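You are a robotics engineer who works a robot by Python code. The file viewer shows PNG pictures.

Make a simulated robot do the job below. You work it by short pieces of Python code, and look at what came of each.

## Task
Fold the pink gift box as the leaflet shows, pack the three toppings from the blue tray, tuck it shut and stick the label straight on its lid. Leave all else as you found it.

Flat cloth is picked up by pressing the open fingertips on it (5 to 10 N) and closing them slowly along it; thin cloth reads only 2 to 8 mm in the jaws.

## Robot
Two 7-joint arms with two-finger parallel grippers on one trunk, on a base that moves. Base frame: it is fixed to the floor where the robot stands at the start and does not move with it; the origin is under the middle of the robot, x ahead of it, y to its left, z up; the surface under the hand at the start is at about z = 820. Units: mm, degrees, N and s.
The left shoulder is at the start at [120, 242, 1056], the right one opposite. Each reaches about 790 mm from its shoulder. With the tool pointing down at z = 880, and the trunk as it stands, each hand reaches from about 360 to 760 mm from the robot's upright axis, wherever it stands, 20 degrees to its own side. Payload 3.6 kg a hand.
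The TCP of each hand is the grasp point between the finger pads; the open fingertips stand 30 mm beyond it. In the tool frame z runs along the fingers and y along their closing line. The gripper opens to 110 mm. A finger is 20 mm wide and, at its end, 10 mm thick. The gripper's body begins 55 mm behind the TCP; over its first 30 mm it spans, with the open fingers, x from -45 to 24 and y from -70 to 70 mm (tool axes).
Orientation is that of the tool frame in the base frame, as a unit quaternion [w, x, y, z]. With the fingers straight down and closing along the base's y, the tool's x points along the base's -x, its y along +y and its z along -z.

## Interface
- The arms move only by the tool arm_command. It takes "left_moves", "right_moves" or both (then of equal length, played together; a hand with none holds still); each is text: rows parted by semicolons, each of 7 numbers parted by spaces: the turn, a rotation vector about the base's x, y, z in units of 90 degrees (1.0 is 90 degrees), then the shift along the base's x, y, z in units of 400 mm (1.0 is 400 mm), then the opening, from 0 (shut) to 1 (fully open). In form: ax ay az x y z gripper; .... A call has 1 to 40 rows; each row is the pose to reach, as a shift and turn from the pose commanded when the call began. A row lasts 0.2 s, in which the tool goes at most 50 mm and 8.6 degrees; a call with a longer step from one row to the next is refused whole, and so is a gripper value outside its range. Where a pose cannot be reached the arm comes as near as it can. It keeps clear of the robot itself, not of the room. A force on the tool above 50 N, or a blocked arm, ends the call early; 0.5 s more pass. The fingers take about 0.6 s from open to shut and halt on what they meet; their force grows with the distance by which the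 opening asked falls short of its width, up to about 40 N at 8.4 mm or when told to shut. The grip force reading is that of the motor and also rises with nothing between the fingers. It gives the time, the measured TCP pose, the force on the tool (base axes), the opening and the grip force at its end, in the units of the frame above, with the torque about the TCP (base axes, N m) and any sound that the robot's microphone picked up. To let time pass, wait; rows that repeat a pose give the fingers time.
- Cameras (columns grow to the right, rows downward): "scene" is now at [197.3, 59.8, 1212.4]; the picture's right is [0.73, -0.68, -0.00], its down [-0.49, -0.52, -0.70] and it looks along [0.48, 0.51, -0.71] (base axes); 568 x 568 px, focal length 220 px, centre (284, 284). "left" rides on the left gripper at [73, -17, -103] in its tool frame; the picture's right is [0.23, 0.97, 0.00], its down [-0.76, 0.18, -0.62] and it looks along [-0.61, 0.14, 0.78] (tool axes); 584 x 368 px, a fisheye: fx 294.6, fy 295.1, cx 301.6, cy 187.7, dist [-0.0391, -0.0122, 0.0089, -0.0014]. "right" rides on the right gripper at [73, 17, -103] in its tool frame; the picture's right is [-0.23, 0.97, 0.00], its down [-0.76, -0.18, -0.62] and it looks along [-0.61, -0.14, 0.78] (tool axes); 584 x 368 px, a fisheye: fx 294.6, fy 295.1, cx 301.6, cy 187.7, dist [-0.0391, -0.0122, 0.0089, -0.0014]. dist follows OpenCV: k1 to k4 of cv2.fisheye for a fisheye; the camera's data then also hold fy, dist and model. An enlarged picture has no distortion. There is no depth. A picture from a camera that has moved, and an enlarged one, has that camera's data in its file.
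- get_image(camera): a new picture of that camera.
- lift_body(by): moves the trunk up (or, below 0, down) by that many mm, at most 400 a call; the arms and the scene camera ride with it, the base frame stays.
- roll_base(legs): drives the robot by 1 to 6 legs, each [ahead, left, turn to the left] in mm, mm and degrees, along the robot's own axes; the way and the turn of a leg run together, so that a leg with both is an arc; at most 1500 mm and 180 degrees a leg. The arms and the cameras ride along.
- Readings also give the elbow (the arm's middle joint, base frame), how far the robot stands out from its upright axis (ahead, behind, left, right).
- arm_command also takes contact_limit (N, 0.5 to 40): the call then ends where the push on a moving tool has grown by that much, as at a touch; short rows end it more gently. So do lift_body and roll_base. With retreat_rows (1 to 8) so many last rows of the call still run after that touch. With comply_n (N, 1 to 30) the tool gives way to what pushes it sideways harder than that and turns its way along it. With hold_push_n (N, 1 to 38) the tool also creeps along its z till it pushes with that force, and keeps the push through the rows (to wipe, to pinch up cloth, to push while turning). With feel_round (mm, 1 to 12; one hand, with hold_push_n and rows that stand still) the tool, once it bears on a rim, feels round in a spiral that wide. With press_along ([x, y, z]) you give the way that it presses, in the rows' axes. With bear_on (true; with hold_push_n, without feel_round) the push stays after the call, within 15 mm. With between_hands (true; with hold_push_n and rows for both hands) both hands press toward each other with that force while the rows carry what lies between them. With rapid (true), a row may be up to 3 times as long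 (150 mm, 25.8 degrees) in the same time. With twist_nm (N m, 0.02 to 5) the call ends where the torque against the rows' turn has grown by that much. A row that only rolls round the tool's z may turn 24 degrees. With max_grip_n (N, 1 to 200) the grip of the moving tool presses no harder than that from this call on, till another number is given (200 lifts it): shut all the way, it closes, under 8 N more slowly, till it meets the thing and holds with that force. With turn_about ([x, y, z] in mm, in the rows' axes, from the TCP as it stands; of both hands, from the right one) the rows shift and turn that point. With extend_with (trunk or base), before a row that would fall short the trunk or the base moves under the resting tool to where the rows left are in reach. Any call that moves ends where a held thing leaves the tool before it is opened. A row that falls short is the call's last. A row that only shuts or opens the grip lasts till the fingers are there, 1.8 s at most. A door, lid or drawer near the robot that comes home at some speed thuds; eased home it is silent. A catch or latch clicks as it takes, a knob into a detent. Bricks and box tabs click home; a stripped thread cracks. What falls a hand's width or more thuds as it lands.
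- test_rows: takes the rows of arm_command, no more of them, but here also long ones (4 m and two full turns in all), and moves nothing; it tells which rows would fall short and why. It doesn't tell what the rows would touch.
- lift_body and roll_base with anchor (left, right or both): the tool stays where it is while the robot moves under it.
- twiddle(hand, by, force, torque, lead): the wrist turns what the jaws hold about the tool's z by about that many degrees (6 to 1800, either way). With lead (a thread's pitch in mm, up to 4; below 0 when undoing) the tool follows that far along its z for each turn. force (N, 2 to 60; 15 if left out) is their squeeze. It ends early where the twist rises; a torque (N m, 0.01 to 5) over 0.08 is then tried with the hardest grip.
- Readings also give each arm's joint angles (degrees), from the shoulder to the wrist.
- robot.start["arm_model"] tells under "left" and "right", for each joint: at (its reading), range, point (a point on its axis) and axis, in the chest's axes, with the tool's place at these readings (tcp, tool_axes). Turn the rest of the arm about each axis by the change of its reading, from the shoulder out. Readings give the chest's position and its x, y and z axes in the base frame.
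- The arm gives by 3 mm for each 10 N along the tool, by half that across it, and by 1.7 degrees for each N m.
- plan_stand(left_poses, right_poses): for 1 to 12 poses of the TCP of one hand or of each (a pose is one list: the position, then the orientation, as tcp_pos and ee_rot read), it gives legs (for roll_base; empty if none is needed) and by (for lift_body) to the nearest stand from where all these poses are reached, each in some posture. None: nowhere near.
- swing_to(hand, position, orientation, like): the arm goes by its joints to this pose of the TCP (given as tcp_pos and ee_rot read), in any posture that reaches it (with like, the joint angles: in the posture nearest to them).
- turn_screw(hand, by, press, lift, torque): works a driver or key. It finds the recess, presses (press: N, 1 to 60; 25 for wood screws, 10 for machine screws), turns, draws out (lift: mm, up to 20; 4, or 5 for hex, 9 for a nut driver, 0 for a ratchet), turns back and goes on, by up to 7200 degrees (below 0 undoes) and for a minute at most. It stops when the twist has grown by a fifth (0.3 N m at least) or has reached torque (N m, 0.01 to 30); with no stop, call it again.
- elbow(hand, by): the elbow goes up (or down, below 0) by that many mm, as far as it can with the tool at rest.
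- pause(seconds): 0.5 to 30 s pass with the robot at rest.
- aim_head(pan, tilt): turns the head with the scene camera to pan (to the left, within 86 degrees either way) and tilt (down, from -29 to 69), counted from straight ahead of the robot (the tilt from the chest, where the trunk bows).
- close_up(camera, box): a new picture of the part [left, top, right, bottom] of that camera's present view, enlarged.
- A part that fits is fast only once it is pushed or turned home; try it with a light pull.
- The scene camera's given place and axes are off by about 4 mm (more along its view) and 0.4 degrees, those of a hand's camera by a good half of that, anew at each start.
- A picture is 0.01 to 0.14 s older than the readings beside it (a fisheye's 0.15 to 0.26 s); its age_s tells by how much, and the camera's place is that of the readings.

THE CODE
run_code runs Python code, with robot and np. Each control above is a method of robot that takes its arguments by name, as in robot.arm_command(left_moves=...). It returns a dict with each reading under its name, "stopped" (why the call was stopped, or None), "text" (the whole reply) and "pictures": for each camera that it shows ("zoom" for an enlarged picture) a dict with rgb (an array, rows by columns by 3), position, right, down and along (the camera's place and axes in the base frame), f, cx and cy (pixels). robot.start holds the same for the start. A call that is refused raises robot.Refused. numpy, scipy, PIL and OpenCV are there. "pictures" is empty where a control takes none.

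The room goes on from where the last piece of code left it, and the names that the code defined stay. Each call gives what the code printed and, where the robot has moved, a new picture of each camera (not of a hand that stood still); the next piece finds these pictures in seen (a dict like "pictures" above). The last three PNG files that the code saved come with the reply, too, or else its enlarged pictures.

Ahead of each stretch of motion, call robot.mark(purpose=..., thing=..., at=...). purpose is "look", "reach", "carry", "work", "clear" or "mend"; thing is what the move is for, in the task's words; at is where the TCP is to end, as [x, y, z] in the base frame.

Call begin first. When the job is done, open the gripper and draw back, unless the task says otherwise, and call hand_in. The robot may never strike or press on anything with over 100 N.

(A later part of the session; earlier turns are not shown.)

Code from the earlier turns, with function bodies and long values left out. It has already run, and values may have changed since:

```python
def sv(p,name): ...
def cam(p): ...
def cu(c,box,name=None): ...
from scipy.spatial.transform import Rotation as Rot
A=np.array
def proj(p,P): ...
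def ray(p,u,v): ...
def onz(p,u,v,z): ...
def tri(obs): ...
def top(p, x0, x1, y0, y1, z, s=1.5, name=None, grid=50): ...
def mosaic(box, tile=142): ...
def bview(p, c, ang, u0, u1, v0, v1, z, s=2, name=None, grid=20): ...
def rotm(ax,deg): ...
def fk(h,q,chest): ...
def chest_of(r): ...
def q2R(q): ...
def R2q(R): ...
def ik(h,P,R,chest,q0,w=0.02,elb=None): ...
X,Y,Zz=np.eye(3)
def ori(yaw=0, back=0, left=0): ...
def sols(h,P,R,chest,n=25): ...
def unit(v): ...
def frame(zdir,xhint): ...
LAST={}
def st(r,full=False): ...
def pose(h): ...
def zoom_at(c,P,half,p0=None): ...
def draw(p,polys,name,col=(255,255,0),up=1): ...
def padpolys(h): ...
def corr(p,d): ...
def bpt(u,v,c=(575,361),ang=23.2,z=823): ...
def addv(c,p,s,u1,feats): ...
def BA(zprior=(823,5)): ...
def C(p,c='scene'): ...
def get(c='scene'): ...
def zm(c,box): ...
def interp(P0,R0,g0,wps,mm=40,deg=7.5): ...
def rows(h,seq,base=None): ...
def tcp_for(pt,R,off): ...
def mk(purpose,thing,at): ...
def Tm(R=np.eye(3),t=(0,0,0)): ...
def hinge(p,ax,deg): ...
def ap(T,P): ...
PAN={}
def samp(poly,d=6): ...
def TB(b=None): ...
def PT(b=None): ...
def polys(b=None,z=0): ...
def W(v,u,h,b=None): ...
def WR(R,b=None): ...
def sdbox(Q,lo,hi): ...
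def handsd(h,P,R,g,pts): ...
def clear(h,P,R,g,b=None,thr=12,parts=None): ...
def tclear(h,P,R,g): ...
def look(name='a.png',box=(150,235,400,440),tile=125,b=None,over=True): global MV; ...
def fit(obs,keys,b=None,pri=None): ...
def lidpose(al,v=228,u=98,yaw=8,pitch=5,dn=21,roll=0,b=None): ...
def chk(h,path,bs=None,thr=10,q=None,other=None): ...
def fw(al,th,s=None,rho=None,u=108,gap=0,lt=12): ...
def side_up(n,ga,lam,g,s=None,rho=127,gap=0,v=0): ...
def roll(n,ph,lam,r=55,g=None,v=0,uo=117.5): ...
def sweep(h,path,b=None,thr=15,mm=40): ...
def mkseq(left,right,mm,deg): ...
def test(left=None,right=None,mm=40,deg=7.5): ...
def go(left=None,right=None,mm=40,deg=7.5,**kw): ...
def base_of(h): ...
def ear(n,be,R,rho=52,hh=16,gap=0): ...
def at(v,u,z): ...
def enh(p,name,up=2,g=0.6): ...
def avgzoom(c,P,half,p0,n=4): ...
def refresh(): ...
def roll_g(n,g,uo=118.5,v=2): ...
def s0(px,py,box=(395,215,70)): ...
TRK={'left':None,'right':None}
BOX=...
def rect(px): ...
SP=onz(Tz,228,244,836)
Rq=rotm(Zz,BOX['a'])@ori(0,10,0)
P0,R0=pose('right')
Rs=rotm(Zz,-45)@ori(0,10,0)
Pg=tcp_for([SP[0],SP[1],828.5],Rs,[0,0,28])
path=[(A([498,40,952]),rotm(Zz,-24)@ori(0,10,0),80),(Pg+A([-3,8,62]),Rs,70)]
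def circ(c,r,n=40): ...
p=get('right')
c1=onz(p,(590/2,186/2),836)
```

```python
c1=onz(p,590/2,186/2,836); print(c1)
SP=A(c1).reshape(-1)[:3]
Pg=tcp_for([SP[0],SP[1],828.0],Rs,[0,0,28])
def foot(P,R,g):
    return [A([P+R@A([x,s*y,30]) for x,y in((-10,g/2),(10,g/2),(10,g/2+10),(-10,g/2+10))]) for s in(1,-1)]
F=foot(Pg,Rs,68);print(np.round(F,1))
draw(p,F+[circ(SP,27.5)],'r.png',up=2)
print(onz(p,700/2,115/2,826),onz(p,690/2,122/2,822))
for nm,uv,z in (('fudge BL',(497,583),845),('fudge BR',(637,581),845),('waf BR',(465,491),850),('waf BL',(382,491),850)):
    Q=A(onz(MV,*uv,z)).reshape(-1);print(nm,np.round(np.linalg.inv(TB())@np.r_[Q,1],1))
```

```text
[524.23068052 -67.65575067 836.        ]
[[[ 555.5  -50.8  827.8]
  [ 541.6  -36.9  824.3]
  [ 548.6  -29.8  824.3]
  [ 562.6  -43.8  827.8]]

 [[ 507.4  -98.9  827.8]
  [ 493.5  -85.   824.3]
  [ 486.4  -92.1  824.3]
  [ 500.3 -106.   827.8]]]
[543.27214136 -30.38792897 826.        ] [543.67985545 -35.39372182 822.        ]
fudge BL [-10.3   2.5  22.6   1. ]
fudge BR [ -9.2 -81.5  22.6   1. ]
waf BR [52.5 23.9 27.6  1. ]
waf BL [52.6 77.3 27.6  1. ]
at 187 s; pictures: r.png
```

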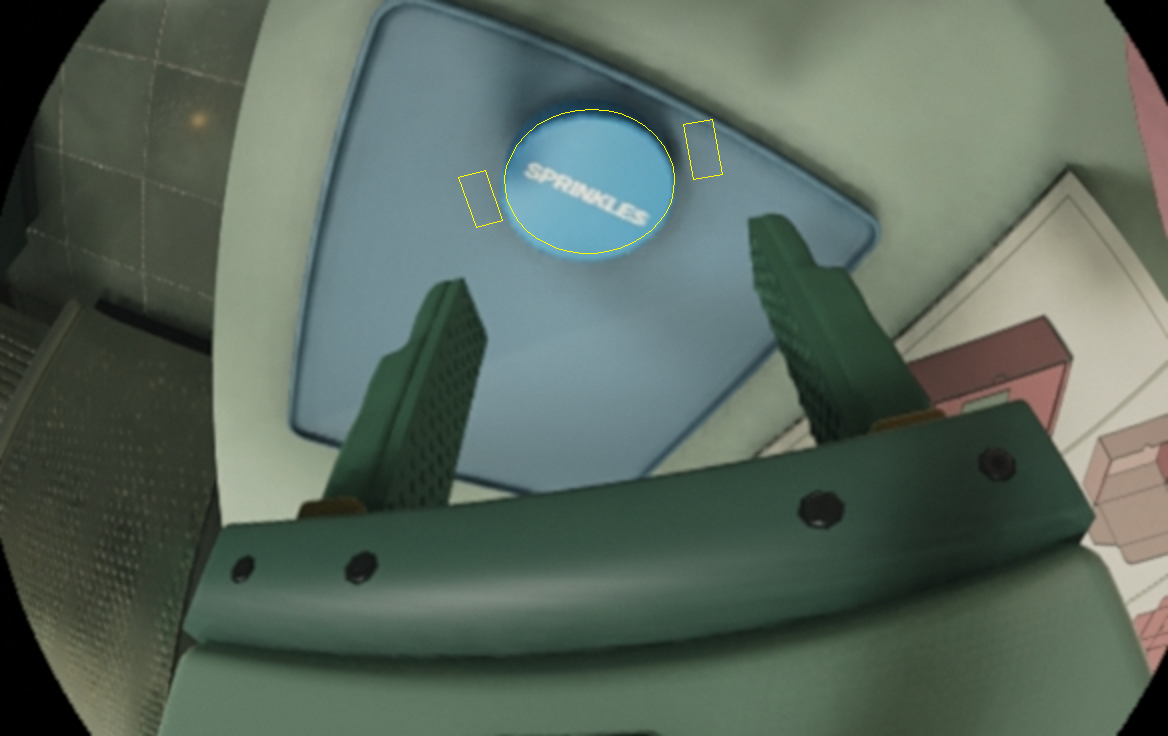

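```python
SP=A([524.8,-67.8,836])
Rs=rotm(Zz,-55)@ori(0,10,0)
Pg=tcp_for([SP[0],SP[1],828.7],Rs,[0,0,28])
mk('reach','sprinkles',Pg)
r=go(right=[(Pg+A([0,0,20]),Rs,66,2),(Pg+A([0,0,6]),Rs,66),(Pg,Rs,66)])
r=go(right=[(Pg,Rs,40,1)],max_grip_n=20)
```

```text
time_s: 188.4 | left_tcp_pos: [468.2, 381.2, 1008.1] | left_force: [0.1, 0.0, 0.1] | left_opening: 40.2 | right_tcp_pos: [522.1, -62.6, 856.2] | right_force: [-0.6, 0.2, 0.9] | right_opening: 65.6 | right_gripper_force: 0.7 | right_joint angles: [54.8, 36.5, -58.3, 87.6, 84.5, -113.4, 133.4] | stops so far: 1, the hardest at 87 N
    right off [ 0.1  1.2 -0.1] 0.3
time_s: 189.6 | left_tcp_pos: [468.3, 381.2, 1008.1] | left_force: [-0.3, 0.1, 0.0] | left_mean force: [0.0, 0.2, 0.0] | left_opening: 40.2 | right_tcp_pos: [521.9, -62.6, 856.2] | right_force: [0.4, 0.5, 0.1] | right_mean force: [-0.13, -0.11, 0.21] | right_opening: 54.0 | right_gripper_force: 19.0 | right_joint angles: [54.8, 36.5, -58.3, 87.6, 84.6, -113.5, 133.4] | stops so far: 1, the hardest at 87 N
    right off [-0.1  1.2 -0.1] 0.4
at 190 s; pictures: scene, right
```

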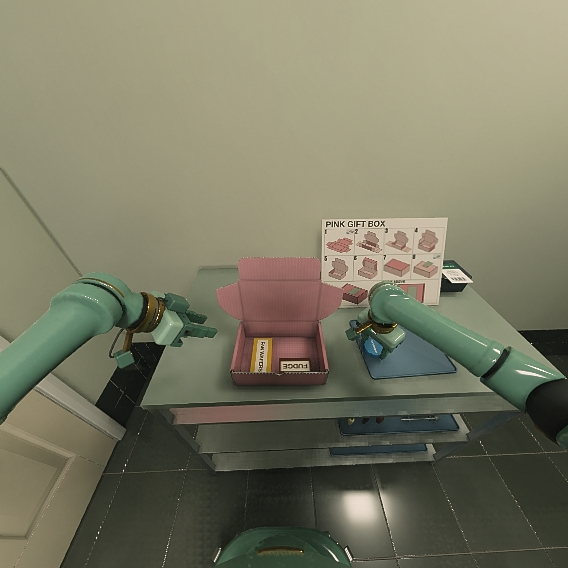

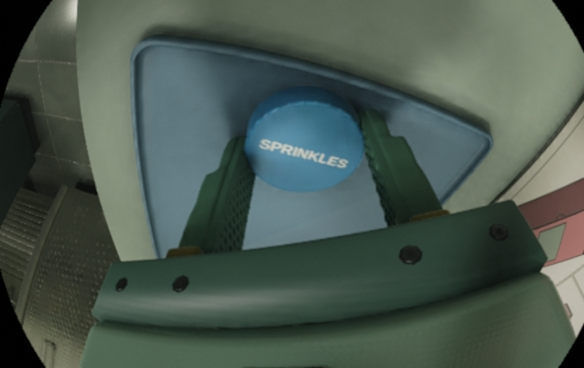

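```python
P0,R0=pose('right')
off=R0.T@(A([SP[0],SP[1],823.0])-P0); print(off)
Pp=tcp_for(W(29,-42,0),Rq,off); print(Pp)
path=[(P0+A([0,0,30]),Rs,40,2),(A([512,-20,930]),rotm(Zz,-42)@ori(0,10,0),40),(A([508,60,950]),rotm(Zz,-20)@ori(0,10,0),40),(A([512,135,948]),rotm(Zz,-3)@ori(0,10,0),40),(Pp+A([-4,0,65]),Rq,40),(Pp+A([0,0,8]),Rq,40)]
chk('right',[(P,R,54) for P,R,*_ in path]+[(Pp,Rq,66)])
sweep('right',[(P,R,54) for P,R,*_ in path],thr=15)
test(right=path)
```

```text
[ 2.82749676e-02 -5.08819715e-01  3.37258106e+01]
[519.33227891 162.83461003 855.61834969]
0  [522. -63. 886.] [  58   38  -58   91   90 -118  137] 0 elb [ 275. -213. 1064.] {} {} 
1  [512 -20 930] [  63   37  -61   98   98 -125  136] 0 elb [ 290. -207. 1080.] {} {} 
2  [508  60 950] [  65   28  -63   98   99 -128  124] 0 elb [ 316. -162. 1079.] {} {} 
3  [512 135 948] [  66   17  -63   92   95 -127  110] 0 elb [ 332. -105. 1072.] {} {} 
4  [515. 163. 921.] [  64   12  -64   86   88 -122  103] 0 elb [ 330.  -79. 1060.] {} {} 
5  [519. 163. 864.] [  60   11  -66   79   78 -111   94] 0 elb [ 318.  -72. 1039.] {} {'f+': 12.8, 'f-': 13.5} 
6  [519. 163. 856.] [  59   10  -67   78   77 -109   93] 0 elb [ 316.  -71. 1036.] {'f+:base': 2.5, 'f-:base': 2.5} {'f+': 4.8, 'f-': 4.9} 
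right sweep {'f+:base': (10.2, 21), 'f-:base': (10.2, 21), 'T:f+': (12.8, 21), 'T:f-': (13.5, 21)}
13 rows: every row is in reach
at 190 s; pictures: scene
```

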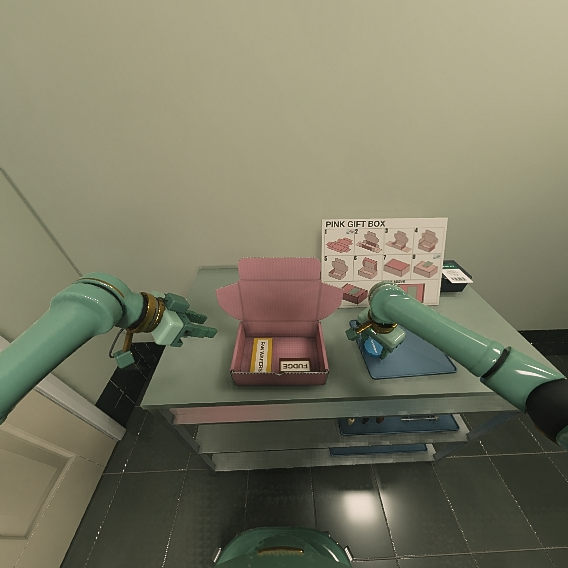

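```python
mk('carry','sprinkles',Pp)
r=go(right=path)
r=go(right=[(Pp+A([0,0,-3]),Rq,40,3)],contact_limit=2.5)
```

```text
time_s: 192.7 | left_tcp_pos: [468.2, 381.2, 1008.2] | left_force: [0.3, 0.9, -0.2] | left_opening: 40.2 | right_tcp_pos: [521.3, 165.9, 864.1] | right_force: [-0.8, -0.4, -0.5] | right_opening: 54.0 | right_gripper_force: 19.9 | right_joint angles: [58.3, 9.4, -63.8, 78.9, 77.0, -112.2, 93.8] | stops so far: 1, the hardest at 87 N
    right off [2.  3.1 0.5] 0.2
time_s: 194.1 | left_tcp_pos: [468.2, 381.2, 1008.0] | left_force: [-0.3, 0.5, -0.3] | left_opening: 40.2 | right_tcp_pos: [520.7, 165.0, 854.3] | right_force: [-0.6, -0.2, -0.8] | right_opening: 54.0 | right_gripper_force: 19.4 | right_joint angles: [57.4, 9.6, -64.1, 78.5, 75.7, -110.7, 93.0] | stops so far: 1, the hardest at 87 N | stopped in row 3 (right hand): the force on the tool changed by as much as was asked; the commanded pose now lies on the row's line, as far along as the tool got
    right off [1.4 2.2 1.7] 0.3
at 194 s; pictures: scene, right
```

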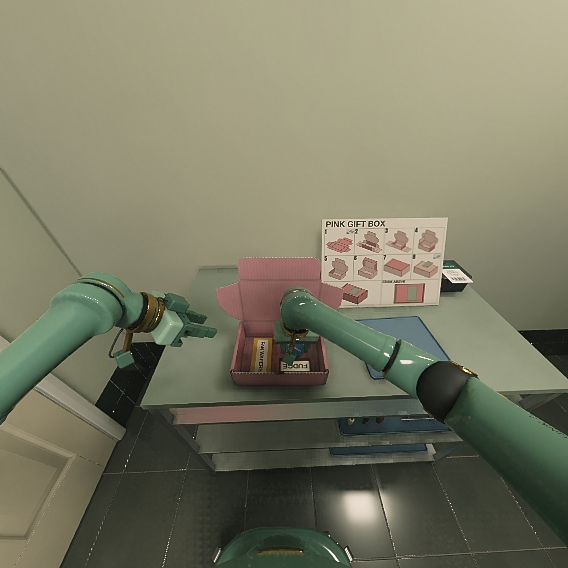

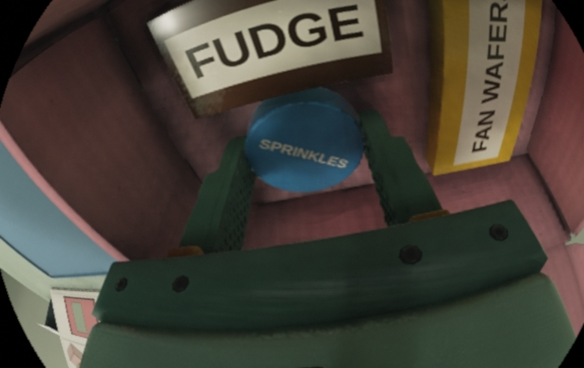

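```python
am=robot.start['arm_model']['right']
print([ (j['range']) for j in (am['joints'] if 'joints' in am else am) ] if not isinstance(am,dict) or 'joints' in am else am)
print({k:v for k,v in LAST.items() if 'trunk' in k or 'chest' in k or 'joint' in k or 'stands' in k})
def flap_pose(h,b,s=98,d=36,gam=72,back=0):
    sg=1 if h=='left' else -1
    T=PT(b)['fL' if sg>0 else 'fR']
    g=np.radians(gam)
    z=-A([np.sin(g),sg*np.cos(g),0]);x=A([-np.cos(g),sg*np.sin(g),0]);y=np.cross(z,x)
    R=T[:3,:3]@np.c_[x,y,z]
    tip=ap(T,[144.4+s,sg*(104.6+d),-1.5])
    return tip-R[:,2]*(30+back),R
chs=chest_of(LAST)
for gam in (72,60):
  for h in('left','right'):
    q=LAST[h+'_joint angles']
    print(h,gam)
    for al,th,dx in((0,None,0),(30,None,0),(60,None,0),(95,None,0),(95,75,40),(95,55,75),(95,33,110)):
        b=dict(BOX,fL=al,fR=al,x=BOX['x']+dx)
        if th:b['lid']=180-th-b['B']
        P,R=flap_pose(h,b,gam=gam);q,e=ik(h,P,R,chs,q)
        J=fk(h,q,chs)[2]
        print(al,th,np.round(P),np.round(q).astype(int),round(e),'elb',np.round(J[3]),'wr',np.round(J[5]),{k:v for k,v in clear(h,P,R,3,b,12).items() if not k.endswith(('fL','fR')) or not k.startswith('f')})
```

```text
{'at': [130.62, 51.41, -91.45, 80.0, -132.9, 141.69, 155.34], 'range': [[-66.0, 170.0], [-23.0, 147.0], [-147.0, 147.0], [2.0, 144.0], [-164.0, 164.0], [-164.0, 164.0], [-172.0, 172.0]], 'point': [[19.2, -173.6, 0.1], [19.2, -241.7, 0.1], [63.5, -314.8, 38.2], [184.6, -467.3, 141.2], [258.0, -448.8, 201.4], [391.6, -355.1, 309.7], [407.1, -355.1, 256.9]], 'axis': [[0.0, -1.0, 0.0], [0.6515, 0.0, -0.7586], [0.4732, -0.7816, 0.4065], [-0.6363, 0.0159, 0.7713], [0.6822, 0.4785, 0.5529], [0.4877, 0.7869, -0.378], [0.2819, 0.0, -0.9594]], 'slides': [False, False, False, False, False, False, False], 'tcp':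 [445.2, -355.1, 127.4], 'tool_axes': [[-0.9594, 0.0001, -0.2819], [0.0001, 1.0, 0.0], [0.2819, 0.0, -0.9594]]}
{'left_joint angles': [38.1, 47.7, -30.3, 124.4, 89.0, -89.7, 27.4], 'right_joint angles': [57.4, 9.6, -64.1, 78.5, 75.7, -110.7, 93.0], 'trunk travel left (down, up)': [-333.0, 430.0], 'stands out': [554.0, 271.0, 540.0, 341.0], 'chest position': [43.9, 200.8, 1220.0], 'chest axes': [[0.9928, -0.001, -0.1202], [0.001, 1.0, -0.0001], [0.1202, 0.0, 0.9928]], "right joints allow a turn about the tool's z of": [100.0, -260.0], "left joints allow a turn about the tool's z of": [200.0, -140.0]}
left 72
0 None [ 588.  354. 1017.] [  73   19  -44   63  118 -133   -7] 0 elb [ 349.  522. 1117.] wr [ 605.  413. 1197.] {}
30 None [ 565.  348. 1019.] [  70   25  -48   82  112 -124   27] 0 elb [ 332.  557. 1103.] wr [ 553.  399. 1202.] {}
60 None [ 549.  332. 1021.] [  71   27  -55   92  106 -122   65] 0 elb [ 331.  563. 1109.] wr [ 515.  361. 1206.] {}
95 None [ 543.  305. 1021.] [  79   23  -67   91  106 -126  110] 0 elb [ 351.  538. 1138.] wr [ 501.  300. 1207.] {}
95 75 [ 539.  305. 1002.] [  71   28  -69  107   77 -115  112] 0 elb [ 329.  563. 1102.] wr [ 436.  300. 1161.] {}
95 55 [541. 305. 969.] [  65   31  -79  113   43 -103  116] 0 elb [ 307.  578. 1074.] wr [ 390.  301. 1083.] {}
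95 33 [555. 305. 922.] [ 61  29 -93 103   5 -93 131] 0 elb [ 295.  569. 1049.] wr [372. 301. 972.] {'f+:SL': 10.7, 'f+:TL': 10.3, 'f+:IL': 10.3}
right 72
0 None [ 587.   54. 1017.] [  70   14  -35   63  116 -141   -2] 0 elb [ 348. -102. 1102.] wr [ 603.   -5. 1197.] {}
30 None [ 564.   60. 1019.] [  66   21  -39   82  110 -133   32] 0 elb [ 330. -133. 1083.] wr [ 552.    9. 1202.] {}
60 None [ 548.   77. 1021.] [  67   22  -47   92  105 -131   68] 0 elb [ 329. -140. 1086.] wr [ 514.   48. 1206.] {}
95 None [ 542.  103. 1021.] [  75   19  -61   91  105 -134  113] 0 elb [ 348. -120. 1117.] wr [ 501.  109. 1207.] {}
95 75 [ 539.  104. 1002.] [  67   24  -64  107   75 -121  111] 0 elb [ 324. -146. 1080.] wr [ 435.  109. 1161.] {}
95 55 [540. 104. 969.] [  62   29  -75  112   41 -105  114] 0 elb [ 302. -165. 1058.] wr [ 389.  109. 1083.] {}
95 33 [554. 104. 922.] [ 59  28 -90 102   4 -93 129] 0 elb [ 290. -160. 1038.] wr [371. 110. 972.] {'f-:SR': 10.7, 'f-:TR': 10.3, 'f-:IR': 10.3}
left 60
0 None [ 588.  360. 1015.] [  69   21  -37   63  120 -127  -14] 0 elb [ 337.  536. 1098.] wr [ 603.  455. 1178.] {}
30 None [ 562.  353. 1017.] [  60   28  -37   89  105 -115   20] 0 elb [ 305.  572. 1066.] wr [ 531.  435. 1185.] {}
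60 None [ 544.  334. 1019.] [  59   28  -42  103   92 -118   60] 0 elb [ 301.  570. 1059.] wr [ 477.  382. 1190.] {}
95 None [ 537.  305. 1019.] [  67   21  -57  102   90 -134  113] 0 elb [ 331.  533. 1083.] wr [ 458.  296. 1192.] {}
95 75 [535. 305. 998.] [  61   27  -65  114   58 -116  111] 0 elb [ 306.  560. 1059.] wr [ 400.  297. 1132.] {}
95 55 [538. 305. 964.] [  58   30  -80  114   23 -101  118] 0 elb [ 288.  576. 1045.] wr [ 366.  297. 1044.] {}
95 33 [554. 305. 916.] [ 56  27 -94  96 -12 -95 139] 0 elb [ 283.  557. 1025.] wr [364. 297. 926.] {'f+:SL': 9.9, 'f+:TL': 9.9, 'f+:IL': 10.0}
right 60
0 None [ 587.   48. 1015.] [  66   16  -27   64  116 -135   -9] 0 elb [ 336. -113. 1083.] wr [ 602.  -47. 1178.] {}
30 None [ 561.   55. 1017.] [  56   21  -27   89  103 -126   23] 0 elb [ 303. -139. 1043.] wr [ 529.  -27. 1185.] {}
60 None [ 543.   74. 1019.] [  53   20  -33  103   90 -128   62] 0 elb [ 296. -134. 1031.] wr [ 476.   27. 1190.] {}
95 None [ 536.  104. 1019.] [  61   15  -48  102   89 -145  114] 0 elb [ 321. -101. 1052.] wr [ 457.  113. 1192.] {}
95 75 [534. 104. 998.] [  56   23  -60  113   55 -120  108] 0 elb [ 298. -140. 1036.] wr [ 400.  113. 1132.] {}
95 55 [537. 104. 964.] [  54   28  -76  113   21 -102  115] 0 elb [ 280. -163. 1029.] wr [ 365.  113. 1044.] {}
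95 33 [553. 104. 916.] [ 53  25 -91  96 -14 -93 136] 0 elb [ 276. -148. 1015.] wr [364. 113. 926.] {'f-:SR': 9.9, 'f-:TR': 9.9, 'f-:IR': 10.0}
at 194 s; pictures: none, as the robot has not moved
```

```python
look('a.png',(170,230,400,420))
P0,R0=pose('right')
PL,RL=flap_pose('left',BOX,back=48);PR,RR=flap_pose('right',BOX,back=48)
print(PL,PR)
def slerp(Ra,Rb,s): return Rot.from_rotvec(Rot.from_matrix(Rb@Ra.T).as_rotvec()*s).as_matrix()@Ra
pr_out=[(P0,R0,66,2),(P0+A([-3,0,45]),R0,66,2),(P0+A([-10,-8,95]),R0,60)]
pr=[(A([505,110,1005]),slerp(R0,RR,0.3),45),(A([520,50,1060]),slerp(R0,RR,0.62),34),(A([560,32,1082]),slerp(R0,RR,0.88),30),(PR+A([0,-2,8]),RR,30),(PR,RR,30)]
Pl0,Rl0=pose('left')
pl=[(A([500,385,1055]),slerp(Rl0,RL,0.4),30,5),(A([560,378,1082]),slerp(Rl0,RL,0.85),30,6),(PL+A([0,2,8]),RL,30,2),(PL,RL,30)]
sweep('right',pr_out+pr,thr=20);sweep('left',pl,thr=20)
test(left=pl,right=pr_out+pr)
```

```text
[ 592.1741585   368.77243146 1062.63445335] [ 591.00753582   39.3678462  1062.63445335]
right sweep {'f+:base': (1.1, 0), 'f-:base': (0.8, 0), 'body:SR': (16.7, 0), 'body:TR': (12.4, 0), 'body:IR': (12.4, 0), 'T:f+': (3.9, 0), 'T:f-': (3.8, 0)}
left sweep {}
21 rows: every row is in reach
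at 194 s; pictures: scene, a.png
```

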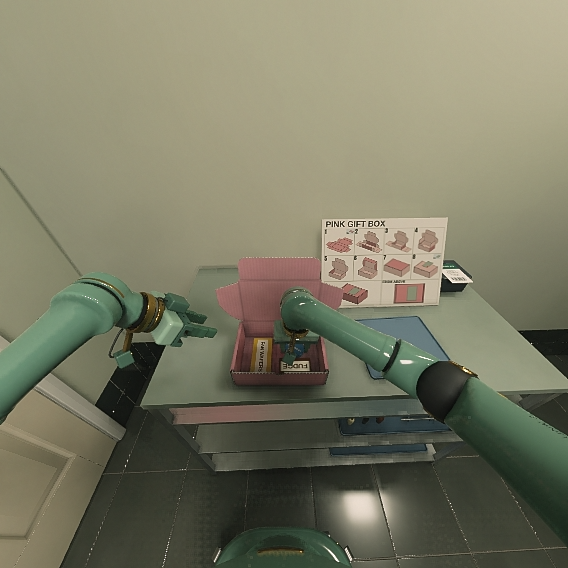

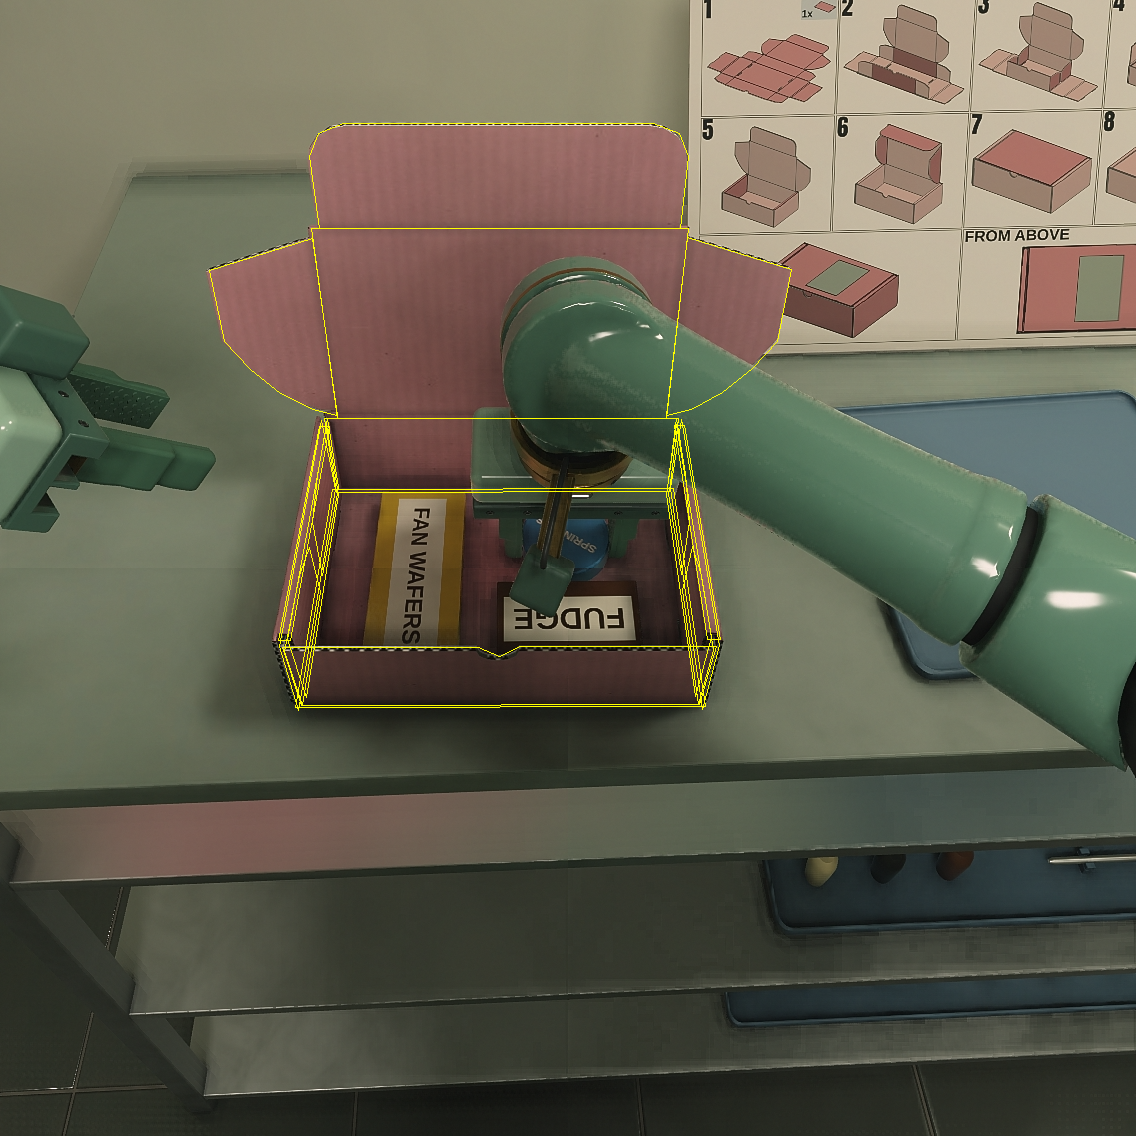

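```python
mk('clear','sprinkles',pr_out[-1][0])
r=go(right=pr_out,max_grip_n=200)
mk('reach','pink gift box lid flaps',PR)
pl=[(A([500,385,1055]),slerp(Rl0,RL,0.4),30,4),(A([560,378,1082]),slerp(Rl0,RL,0.85),30,6),(PL+A([0,2,8]),RL,30,2),(PL,RL,30)]
r=go(left=pl,right=pr,max_grip_n=200)
for h in('left','right'):
    p=get(h);draw(p,polys(),h[0]+'.png',up=2)
look('a.png',(170,210,400,400))
```

```text
time_s: 196.0 | left_tcp_pos: [468.3, 381.3, 1008.0] | left_force: [0.8, 0.1, 0.3] | left_opening: 40.2 | right_tcp_pos: [510.2, 155.0, 950.7] | right_force: [0.1, -0.1, 0.6] | right_opening: 60.2 | right_gripper_force: 0.0 | right_joint angles: [65.6, 13.6, -62.7, 90.9, 94.8, -128.1, 108.7] | stops so far: 1, the hardest at 87 N
    right off [-0.5 -2.   1.4] 0.1
time_s: 199.6 | left_tcp_pos: [593.7, 367.2, 1061.5] | left_force: [-0.4, -0.1, 0.7] | left_opening: 30.0 | left_gripper_force: 0.0 | left_joint angles: [81.7, 22.2, -51.5, 61.6, 127.9, -132.5, -5.7] | right_tcp_pos: [589.4, 38.0, 1061.6] | right_force: [-0.2, 0.2, -0.5] | right_opening: 30.2 | right_gripper_force: 0.1 | right_joint angles: [77.5, 18.9, -41.8, 62.9, 125.9, -141.2, 0.7] | stops so far: 1, the hardest at 87 N
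    left off [ 1.5 -1.6 -1.1] 0.2
    right off [-1.6 -1.4 -1. ] 0.4
at 200 s; pictures: scene, right, left, l.png, r.png, a.png
```

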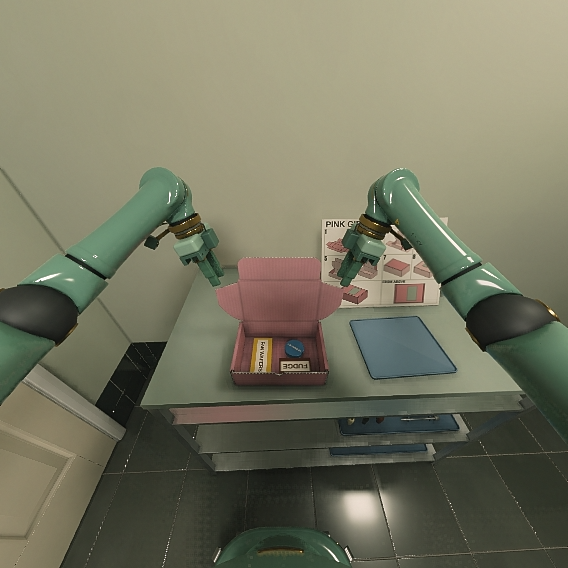

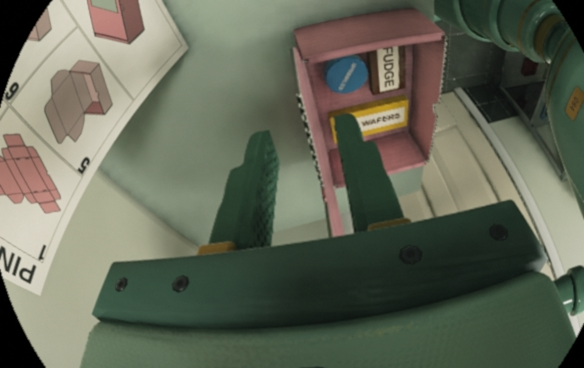

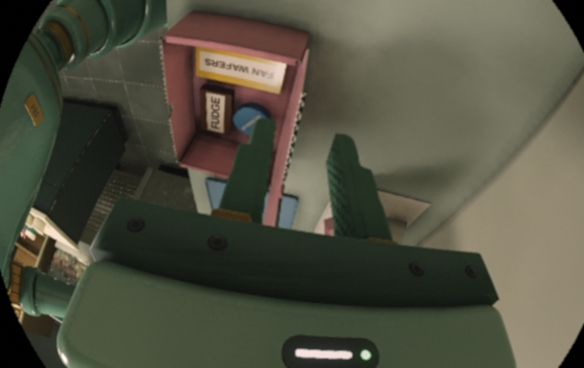

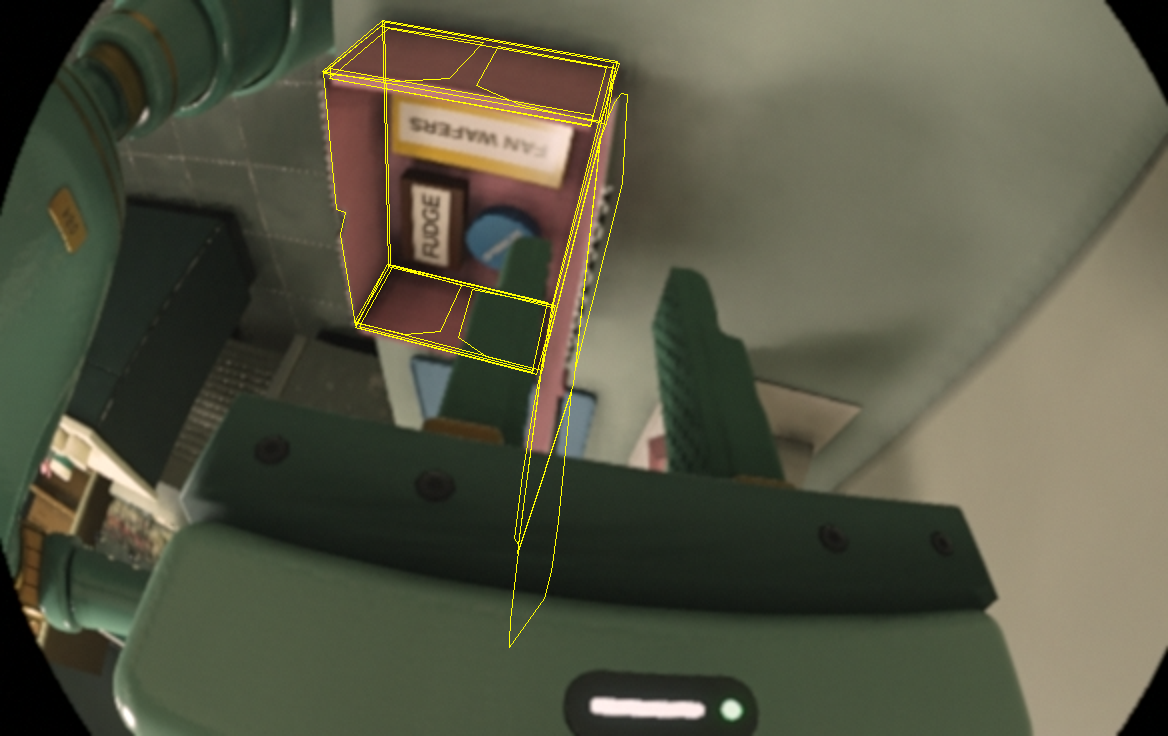

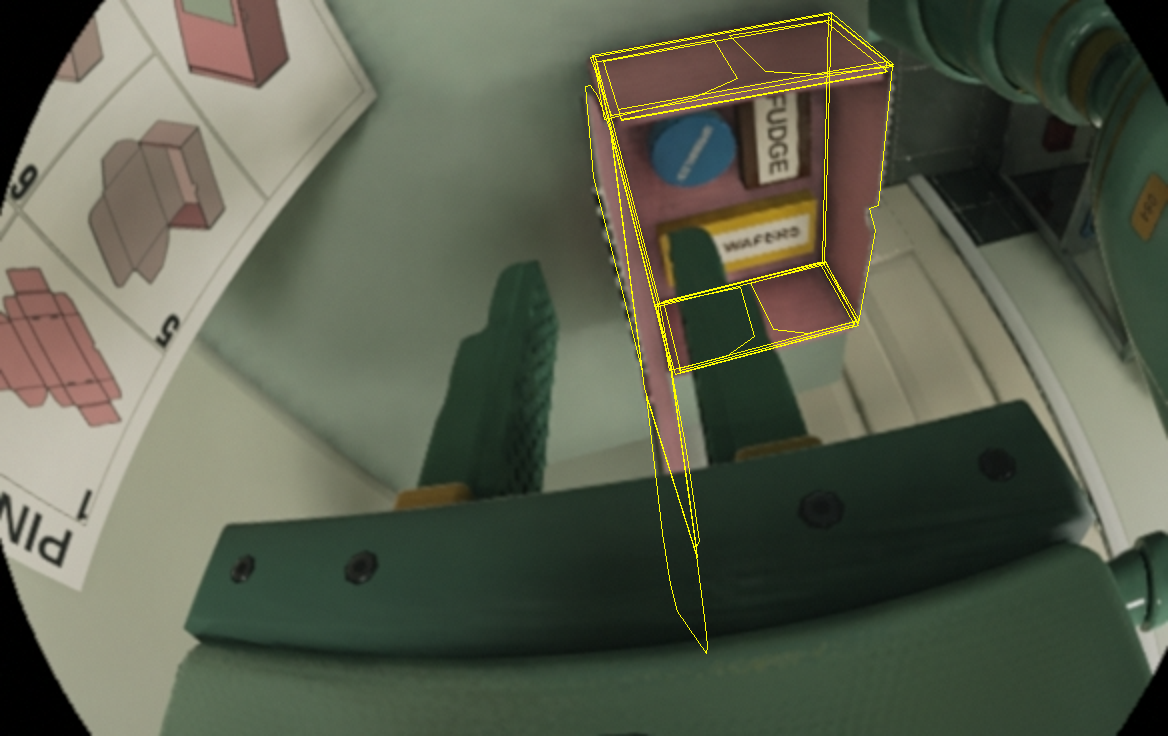

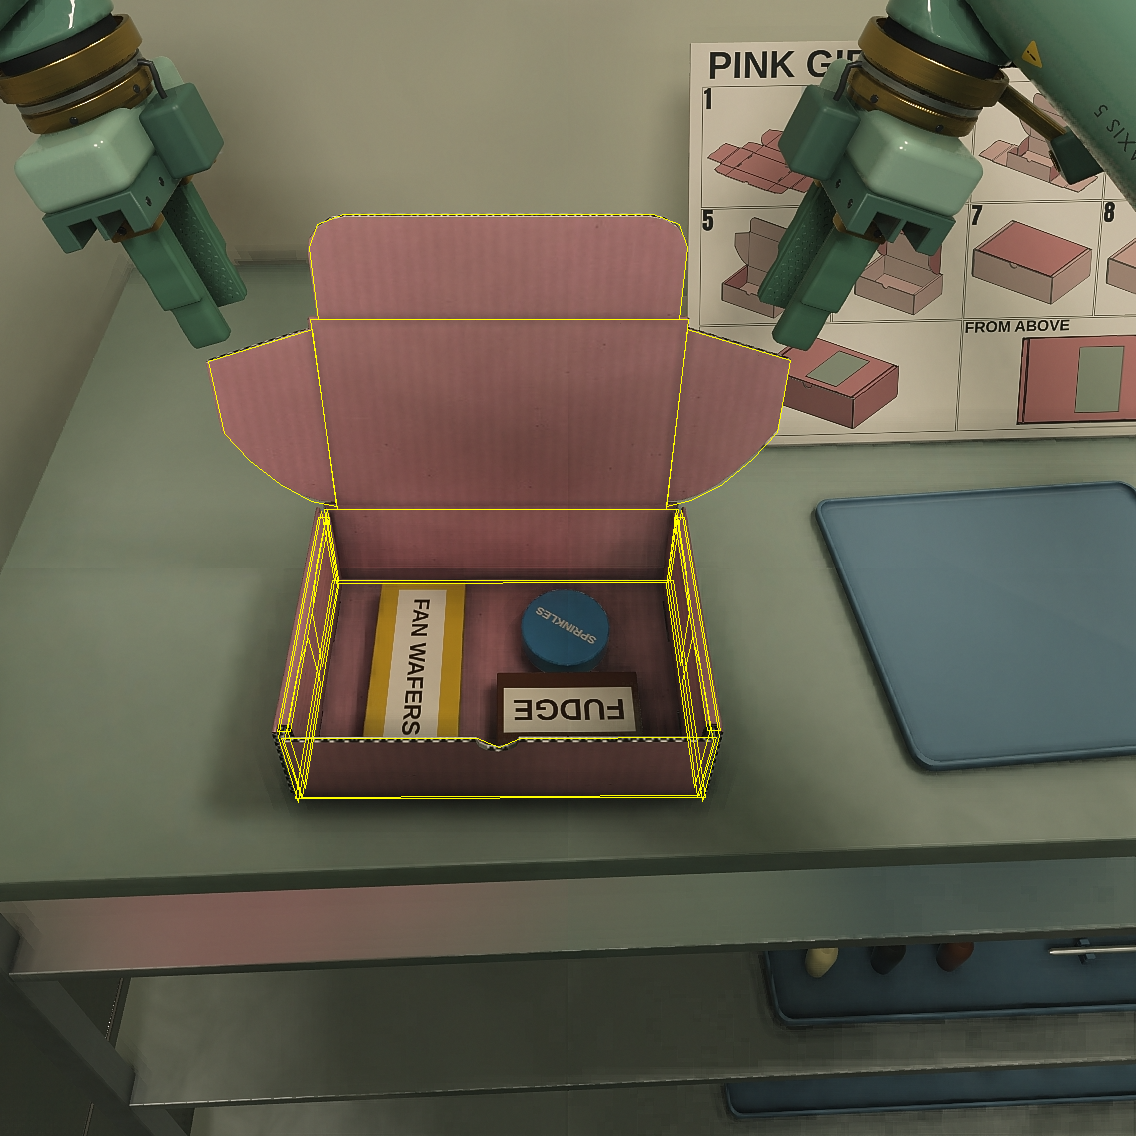

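```python
ZL=zm('left',[230,30,370,240]);ZR=zm('right',[240,30,380,240])
print(ZL['rgb'].shape,ZR['rgb'].shape)
T=PT()
def ed(n,sg): return [ap(T[n],[(v,u,-1.5) for v,u in PAN[n][3]])]
draw(ZL,ed('fL',1),'l.png');draw(ZR,ed('fR',-1),'r.png')
for Z,n in((ZL,'fL'),(ZR,'fR')): print(np.round(proj(Z,ed(n,1)[0])))
```

```text
(584, 584, 3) (584, 584, 3)
[[297. 140.]
 [306. 110.]
 [317.  84.]
 [327.  69.]
 [336.  71.]
 [329. 204.]
 [268. 442.]]
[[273. 134.]
 [264. 103.]
 [254.  75.]
 [244.  59.]
 [236.  60.]
 [247. 198.]
 [309. 447.]]
at 200 s; pictures: l.png, r.png
```

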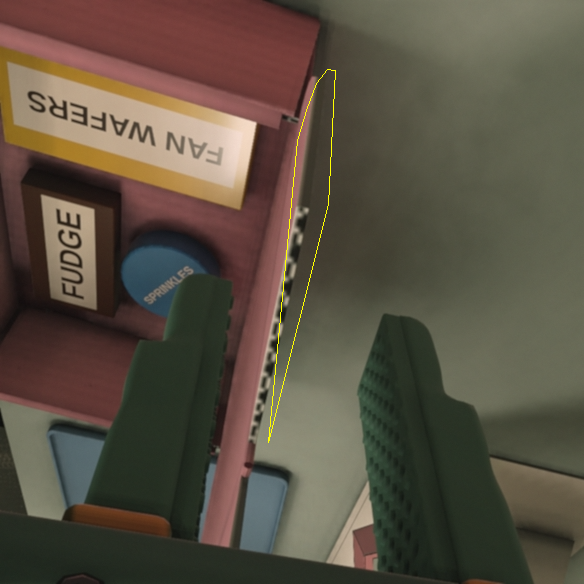

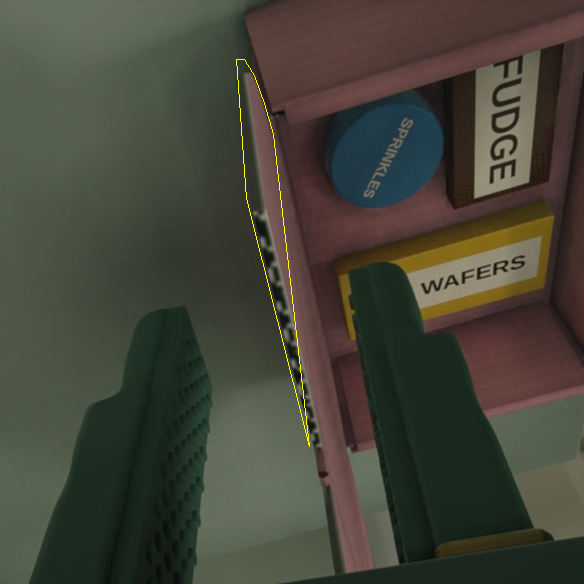

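```python
obs=[(ZL,'fL',(261,166,-1.5),(301,209)),(ZL,'fL',(283,104.6,-1.5),(253,440)),(ZR,'fR',(261,-166,-1.5),(260,212)),(ZR,'fR',(283,-104.6,-1.5),(315,445))]
b1=fit(obs,['lid','a','fL','fR'])
obs2=obs+[(MV,'fL',(261,166,0),(209,362)),(MV,'fR',(261,-166,0),(790,361)),(MV,'lid',(289.4,104.6,0),(311,319)),(MV,'lid',(289.4,-104.6,0),(688,319))]
b2=fit(obs2,['lid','a','fL','fR','y','z'])
b3=fit(obs,['lid','a','fL','fR','y','z'])
for b in (BOX,b1,b2,b3): print(np.round(flap_pose('left',b)[0],1),np.round(flap_pose('right',b)[0],1))
for h in('left','right'): print(h,pose(h)[0],TRK[h][0])
```

```text
{'lid': -0.1, 'a': 0.2, 'fL': 2.0, 'fR': 0.9} res [ 0.6 -3.1  0.7 -0.5 -0.7 -2.8  0.5  0.5]
{'lid': -0.3, 'a': 0.2, 'fL': 1.3, 'fR': 1.2, 'y': 203.7, 'z': 824.3} res [ 1.3 -1.   0.6  1.6 -0.5 -2.2  0.4  1.7 -1.7  1.2  1.4 -0.4 -0.9  0.9
  0.6 -0.4]
{'lid': -0.1, 'a': 0.5, 'fL': 1.3, 'fR': 1.7, 'y': 203.5, 'z': 824.2} res [ 0.3 -1.6 -0.2  1.1 -0.5 -2.   0.3  1.8]
[ 587.8  354.  1017.2] [ 586.8   54.2 1017.2]
[ 582.6  354.6 1017.5] [ 584.8   54.9 1017.4]
[ 583.5  353.9 1019.4] [ 584.9   54.2 1019.4]
[ 582.6  354.2 1019.3] [ 584.9   54.4 1019.3]
left [ 593.7  367.2 1061.5] [ 592.1741585   368.77243146 1062.63445335]
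right [ 589.4   38.  1061.6] [ 591.00753582   39.3678462  1062.63445335]
at 200 s; pictures: none, as the robot has not moved
```

```python
def PT(b=None):
    b=b or BOX;T={'base':TB(b)}
    for n,(par,p,ax,_) in PAN.items():
        if par:
            T[n]=T[par]@(Tm(np.eye(3),(b.get('dl',0),0,0)) if n=='lid' else np.eye(4))@hinge(p,ax,b.get(n,0))
    return T
BOX['dl']=2.0
BOX=fit(obs+obs+obs2[4:],['lid','a','fL','fR','y','dl'])
TRK['left']=TRK['right']=None
PL,RL=flap_pose('left',BOX);PR,RR=flap_pose('right',BOX);print(PL,PR)
PL1=flap_pose('left',BOX,back=26)[0];PR1=flap_pose('right',BOX,back=26)[0]
mk('reach','pink gift box lid flaps',PR)
r=go(left=[(PL1,RL,24),(PL,RL,16,2)],right=[(PR1,RR,24),(PR,RR,16,2)])
r=go(left=[(PL,RL,8),(PL,RL,0,2)],right=[(PR,RR,8),(PR,RR,0,2)])
look('a.png',(170,210,400,400))
```

```text
{'lid': -0.2, 'a': 0.3, 'fL': 1.3, 'fR': 1.4, 'y': 203.6, 'dl': 1.9} res [ 0.9 -1.1  0.3  1.5 -0.5 -2.1  0.4  1.8  0.9 -1.1  0.3  1.5 -0.5 -2.1
  0.4  1.8 -1.8  1.5  1.4 -0.5 -1.   1.1  0.6 -0.4]
[ 583.13676343  353.94458041 1019.38763554] [ 584.85770651   54.22994333 1019.394235  ]
time_s: 200.7 | left_tcp_pos: [583.3, 355.7, 1020.0] | left_force: [-0.6, -1.1, -0.3] | left_opening: 15.9 | left_gripper_force: 0.2 | left_joint angles: [75.2, 22.8, -50.5, 67.5, 120.1, -125.8, -6.4] | right_tcp_pos: [585.2, 54.1, 1019.9] | right_force: [0.7, -0.5, 0.2] | right_opening: 16.5 | right_gripper_force: 0.1 | right_joint angles: [71.5, 17.1, -40.2, 65.5, 116.5, -135.6, -3.2] | stops so far: 1, the hardest at 87 N
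    left off [0.2 1.8 0.6] 0.2
    right off [ 0.3 -0.1  0.5] 0.4
time_s: 202.8 | left_tcp_pos: [583.8, 356.2, 1020.5] | left_force: [0.3, -0.1, -0.2] | left_mean force: [0.14, 0.09, -0.03] | left_opening: 1.7 | left_gripper_force: 40.4 | left_joint angles: [75.4, 22.7, -50.7, 67.2, 120.3, -125.9, -6.4] | right_tcp_pos: [586.3, 53.5, 1020.1] | right_force: [0.1, 0.3, 0.2] | right_mean force: [-0.12, -0.08, 0.27] | right_opening: 1.7 | right_gripper_force: 40.0 | right_joint angles: [71.7, 17.0, -40.2, 65.1, 116.7, -135.7, -3.3] | stops so far: 1, the hardest at 87 N
    left off [0.7 2.3 1.1] 0.1
    right off [ 1.4 -0.7  0.7] 0.4
at 203 s; pictures: scene, right, left, a.png
```

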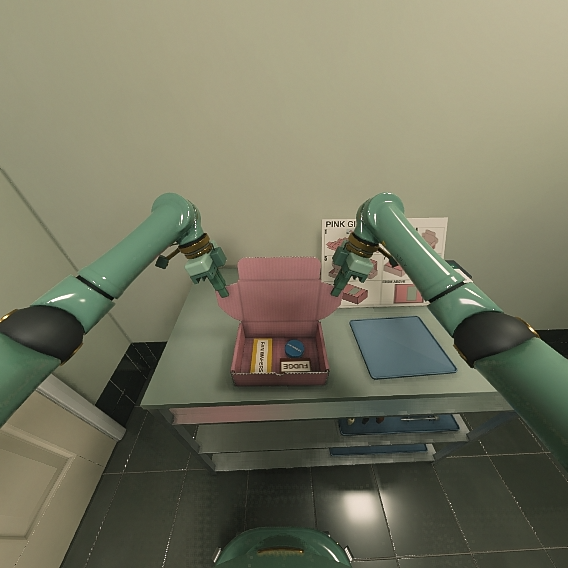

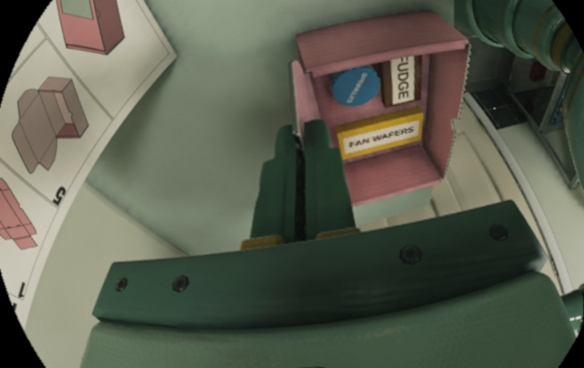

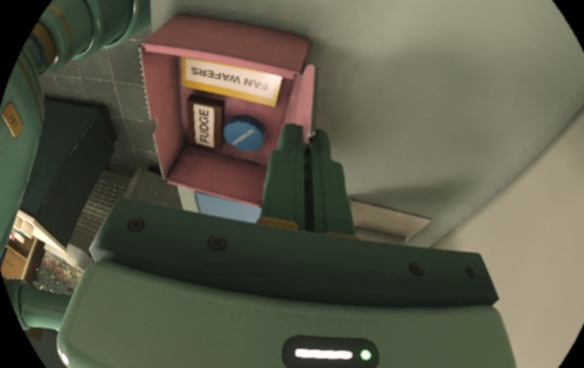

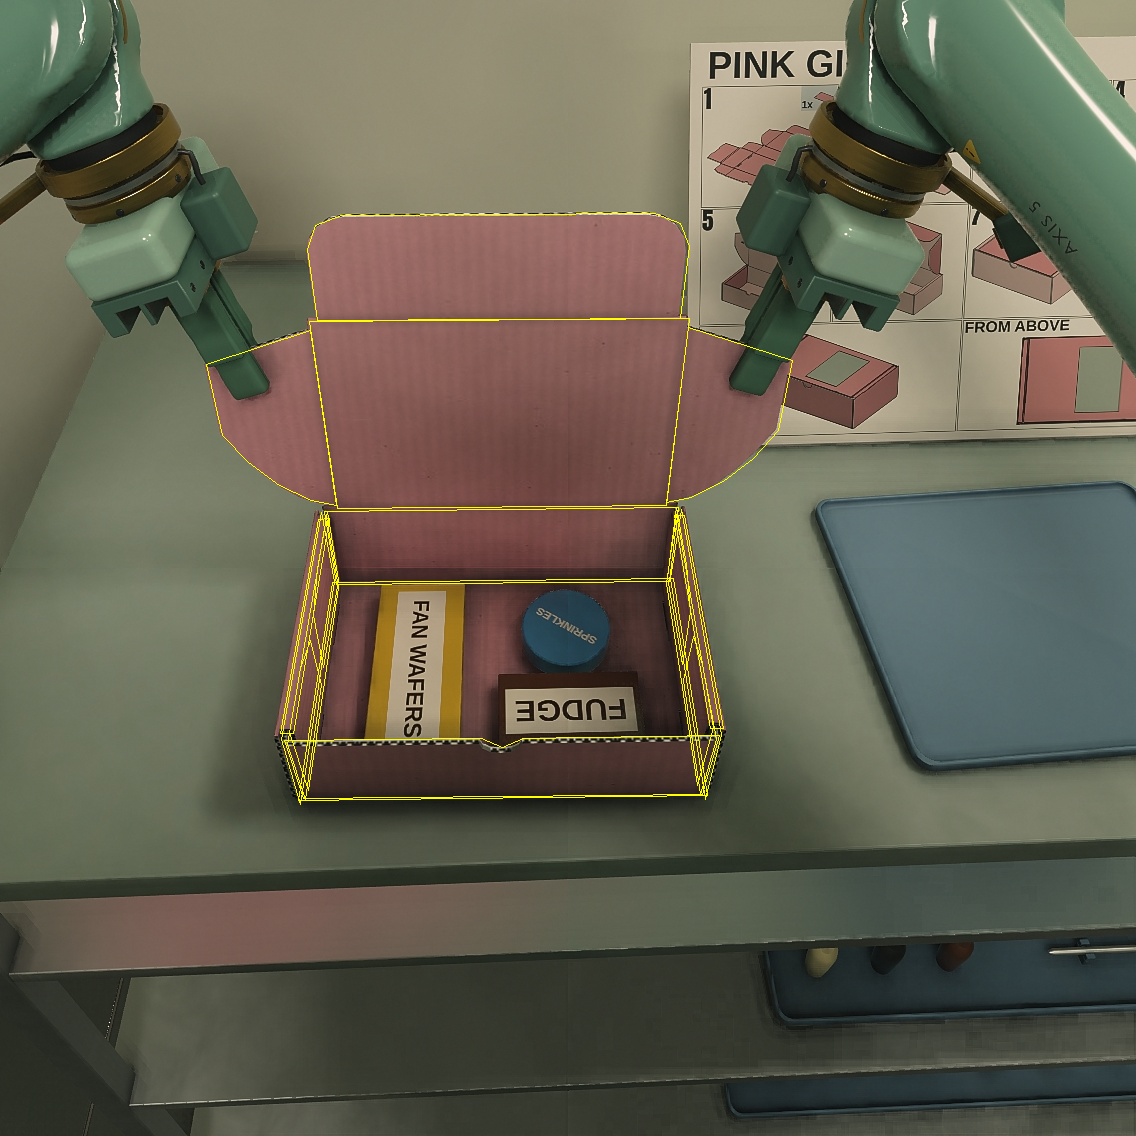

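```python
def HT(h): P,R=pose(h);return Tm(R,P)
FN={'left':'fL','right':'fR'}
T=PT();G={h:np.linalg.inv(T[FN[h]])@HT(h) for h in FN}
def fp(h,b,g=0):
    M=PT(b)[FN[h]]@G[h];return (M[:3,3],M[:3,:3],g)
TRK['left']=TRK['right']=None
als=np.linspace(1.4,94,17)[1:]
pl=[fp('left',dict(BOX,fL=a)) for a in als];pr=[fp('right',dict(BOX,fR=a)) for a in als]
t=test(left=pl,right=pr)
if 'every row' in t:
    mk('work','pink gift box lid flaps',pr[-1][0])
    r=go(left=pl,right=pr,contact_limit=20)
    print(LAST['left_ft_torque'] if 'left_ft_torque' in LAST else [ (k,v) for k,v in LAST.items() if 'ft' in k.split('_')[1:] or 'torque' in k])
    BOX.update(fL=94,fR=94)
    look('a.png',(170,210,400,400))
```

```text
16 rows: every row is in reach
time_s: 206.4 | left_tcp_pos: [535.2, 306.6, 1024.4] | left_force: [0.2, 1.6, -2.2] | left_opening: 1.7 | left_gripper_force: 39.8 | left_joint angles: [83.8, 25.2, -73.9, 94.9, 106.4, -119.7, 109.8] | right_tcp_pos: [539.4, 102.2, 1024.0] | right_force: [0.7, -2.1, 2.1] | right_opening: 1.7 | right_gripper_force: 39.8 | right_joint angles: [78.5, 22.3, -66.4, 93.0, 105.0, -126.4, 109.8] | stops so far: 1, the hardest at 87 N
    left off [-1.9  0.8  0.4] 0.2
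    right off [-0.4  1.3  0.4] 0.1
[0.11, -0.06, -0.02]
at 206 s; pictures: scene, right, left, a.png
```

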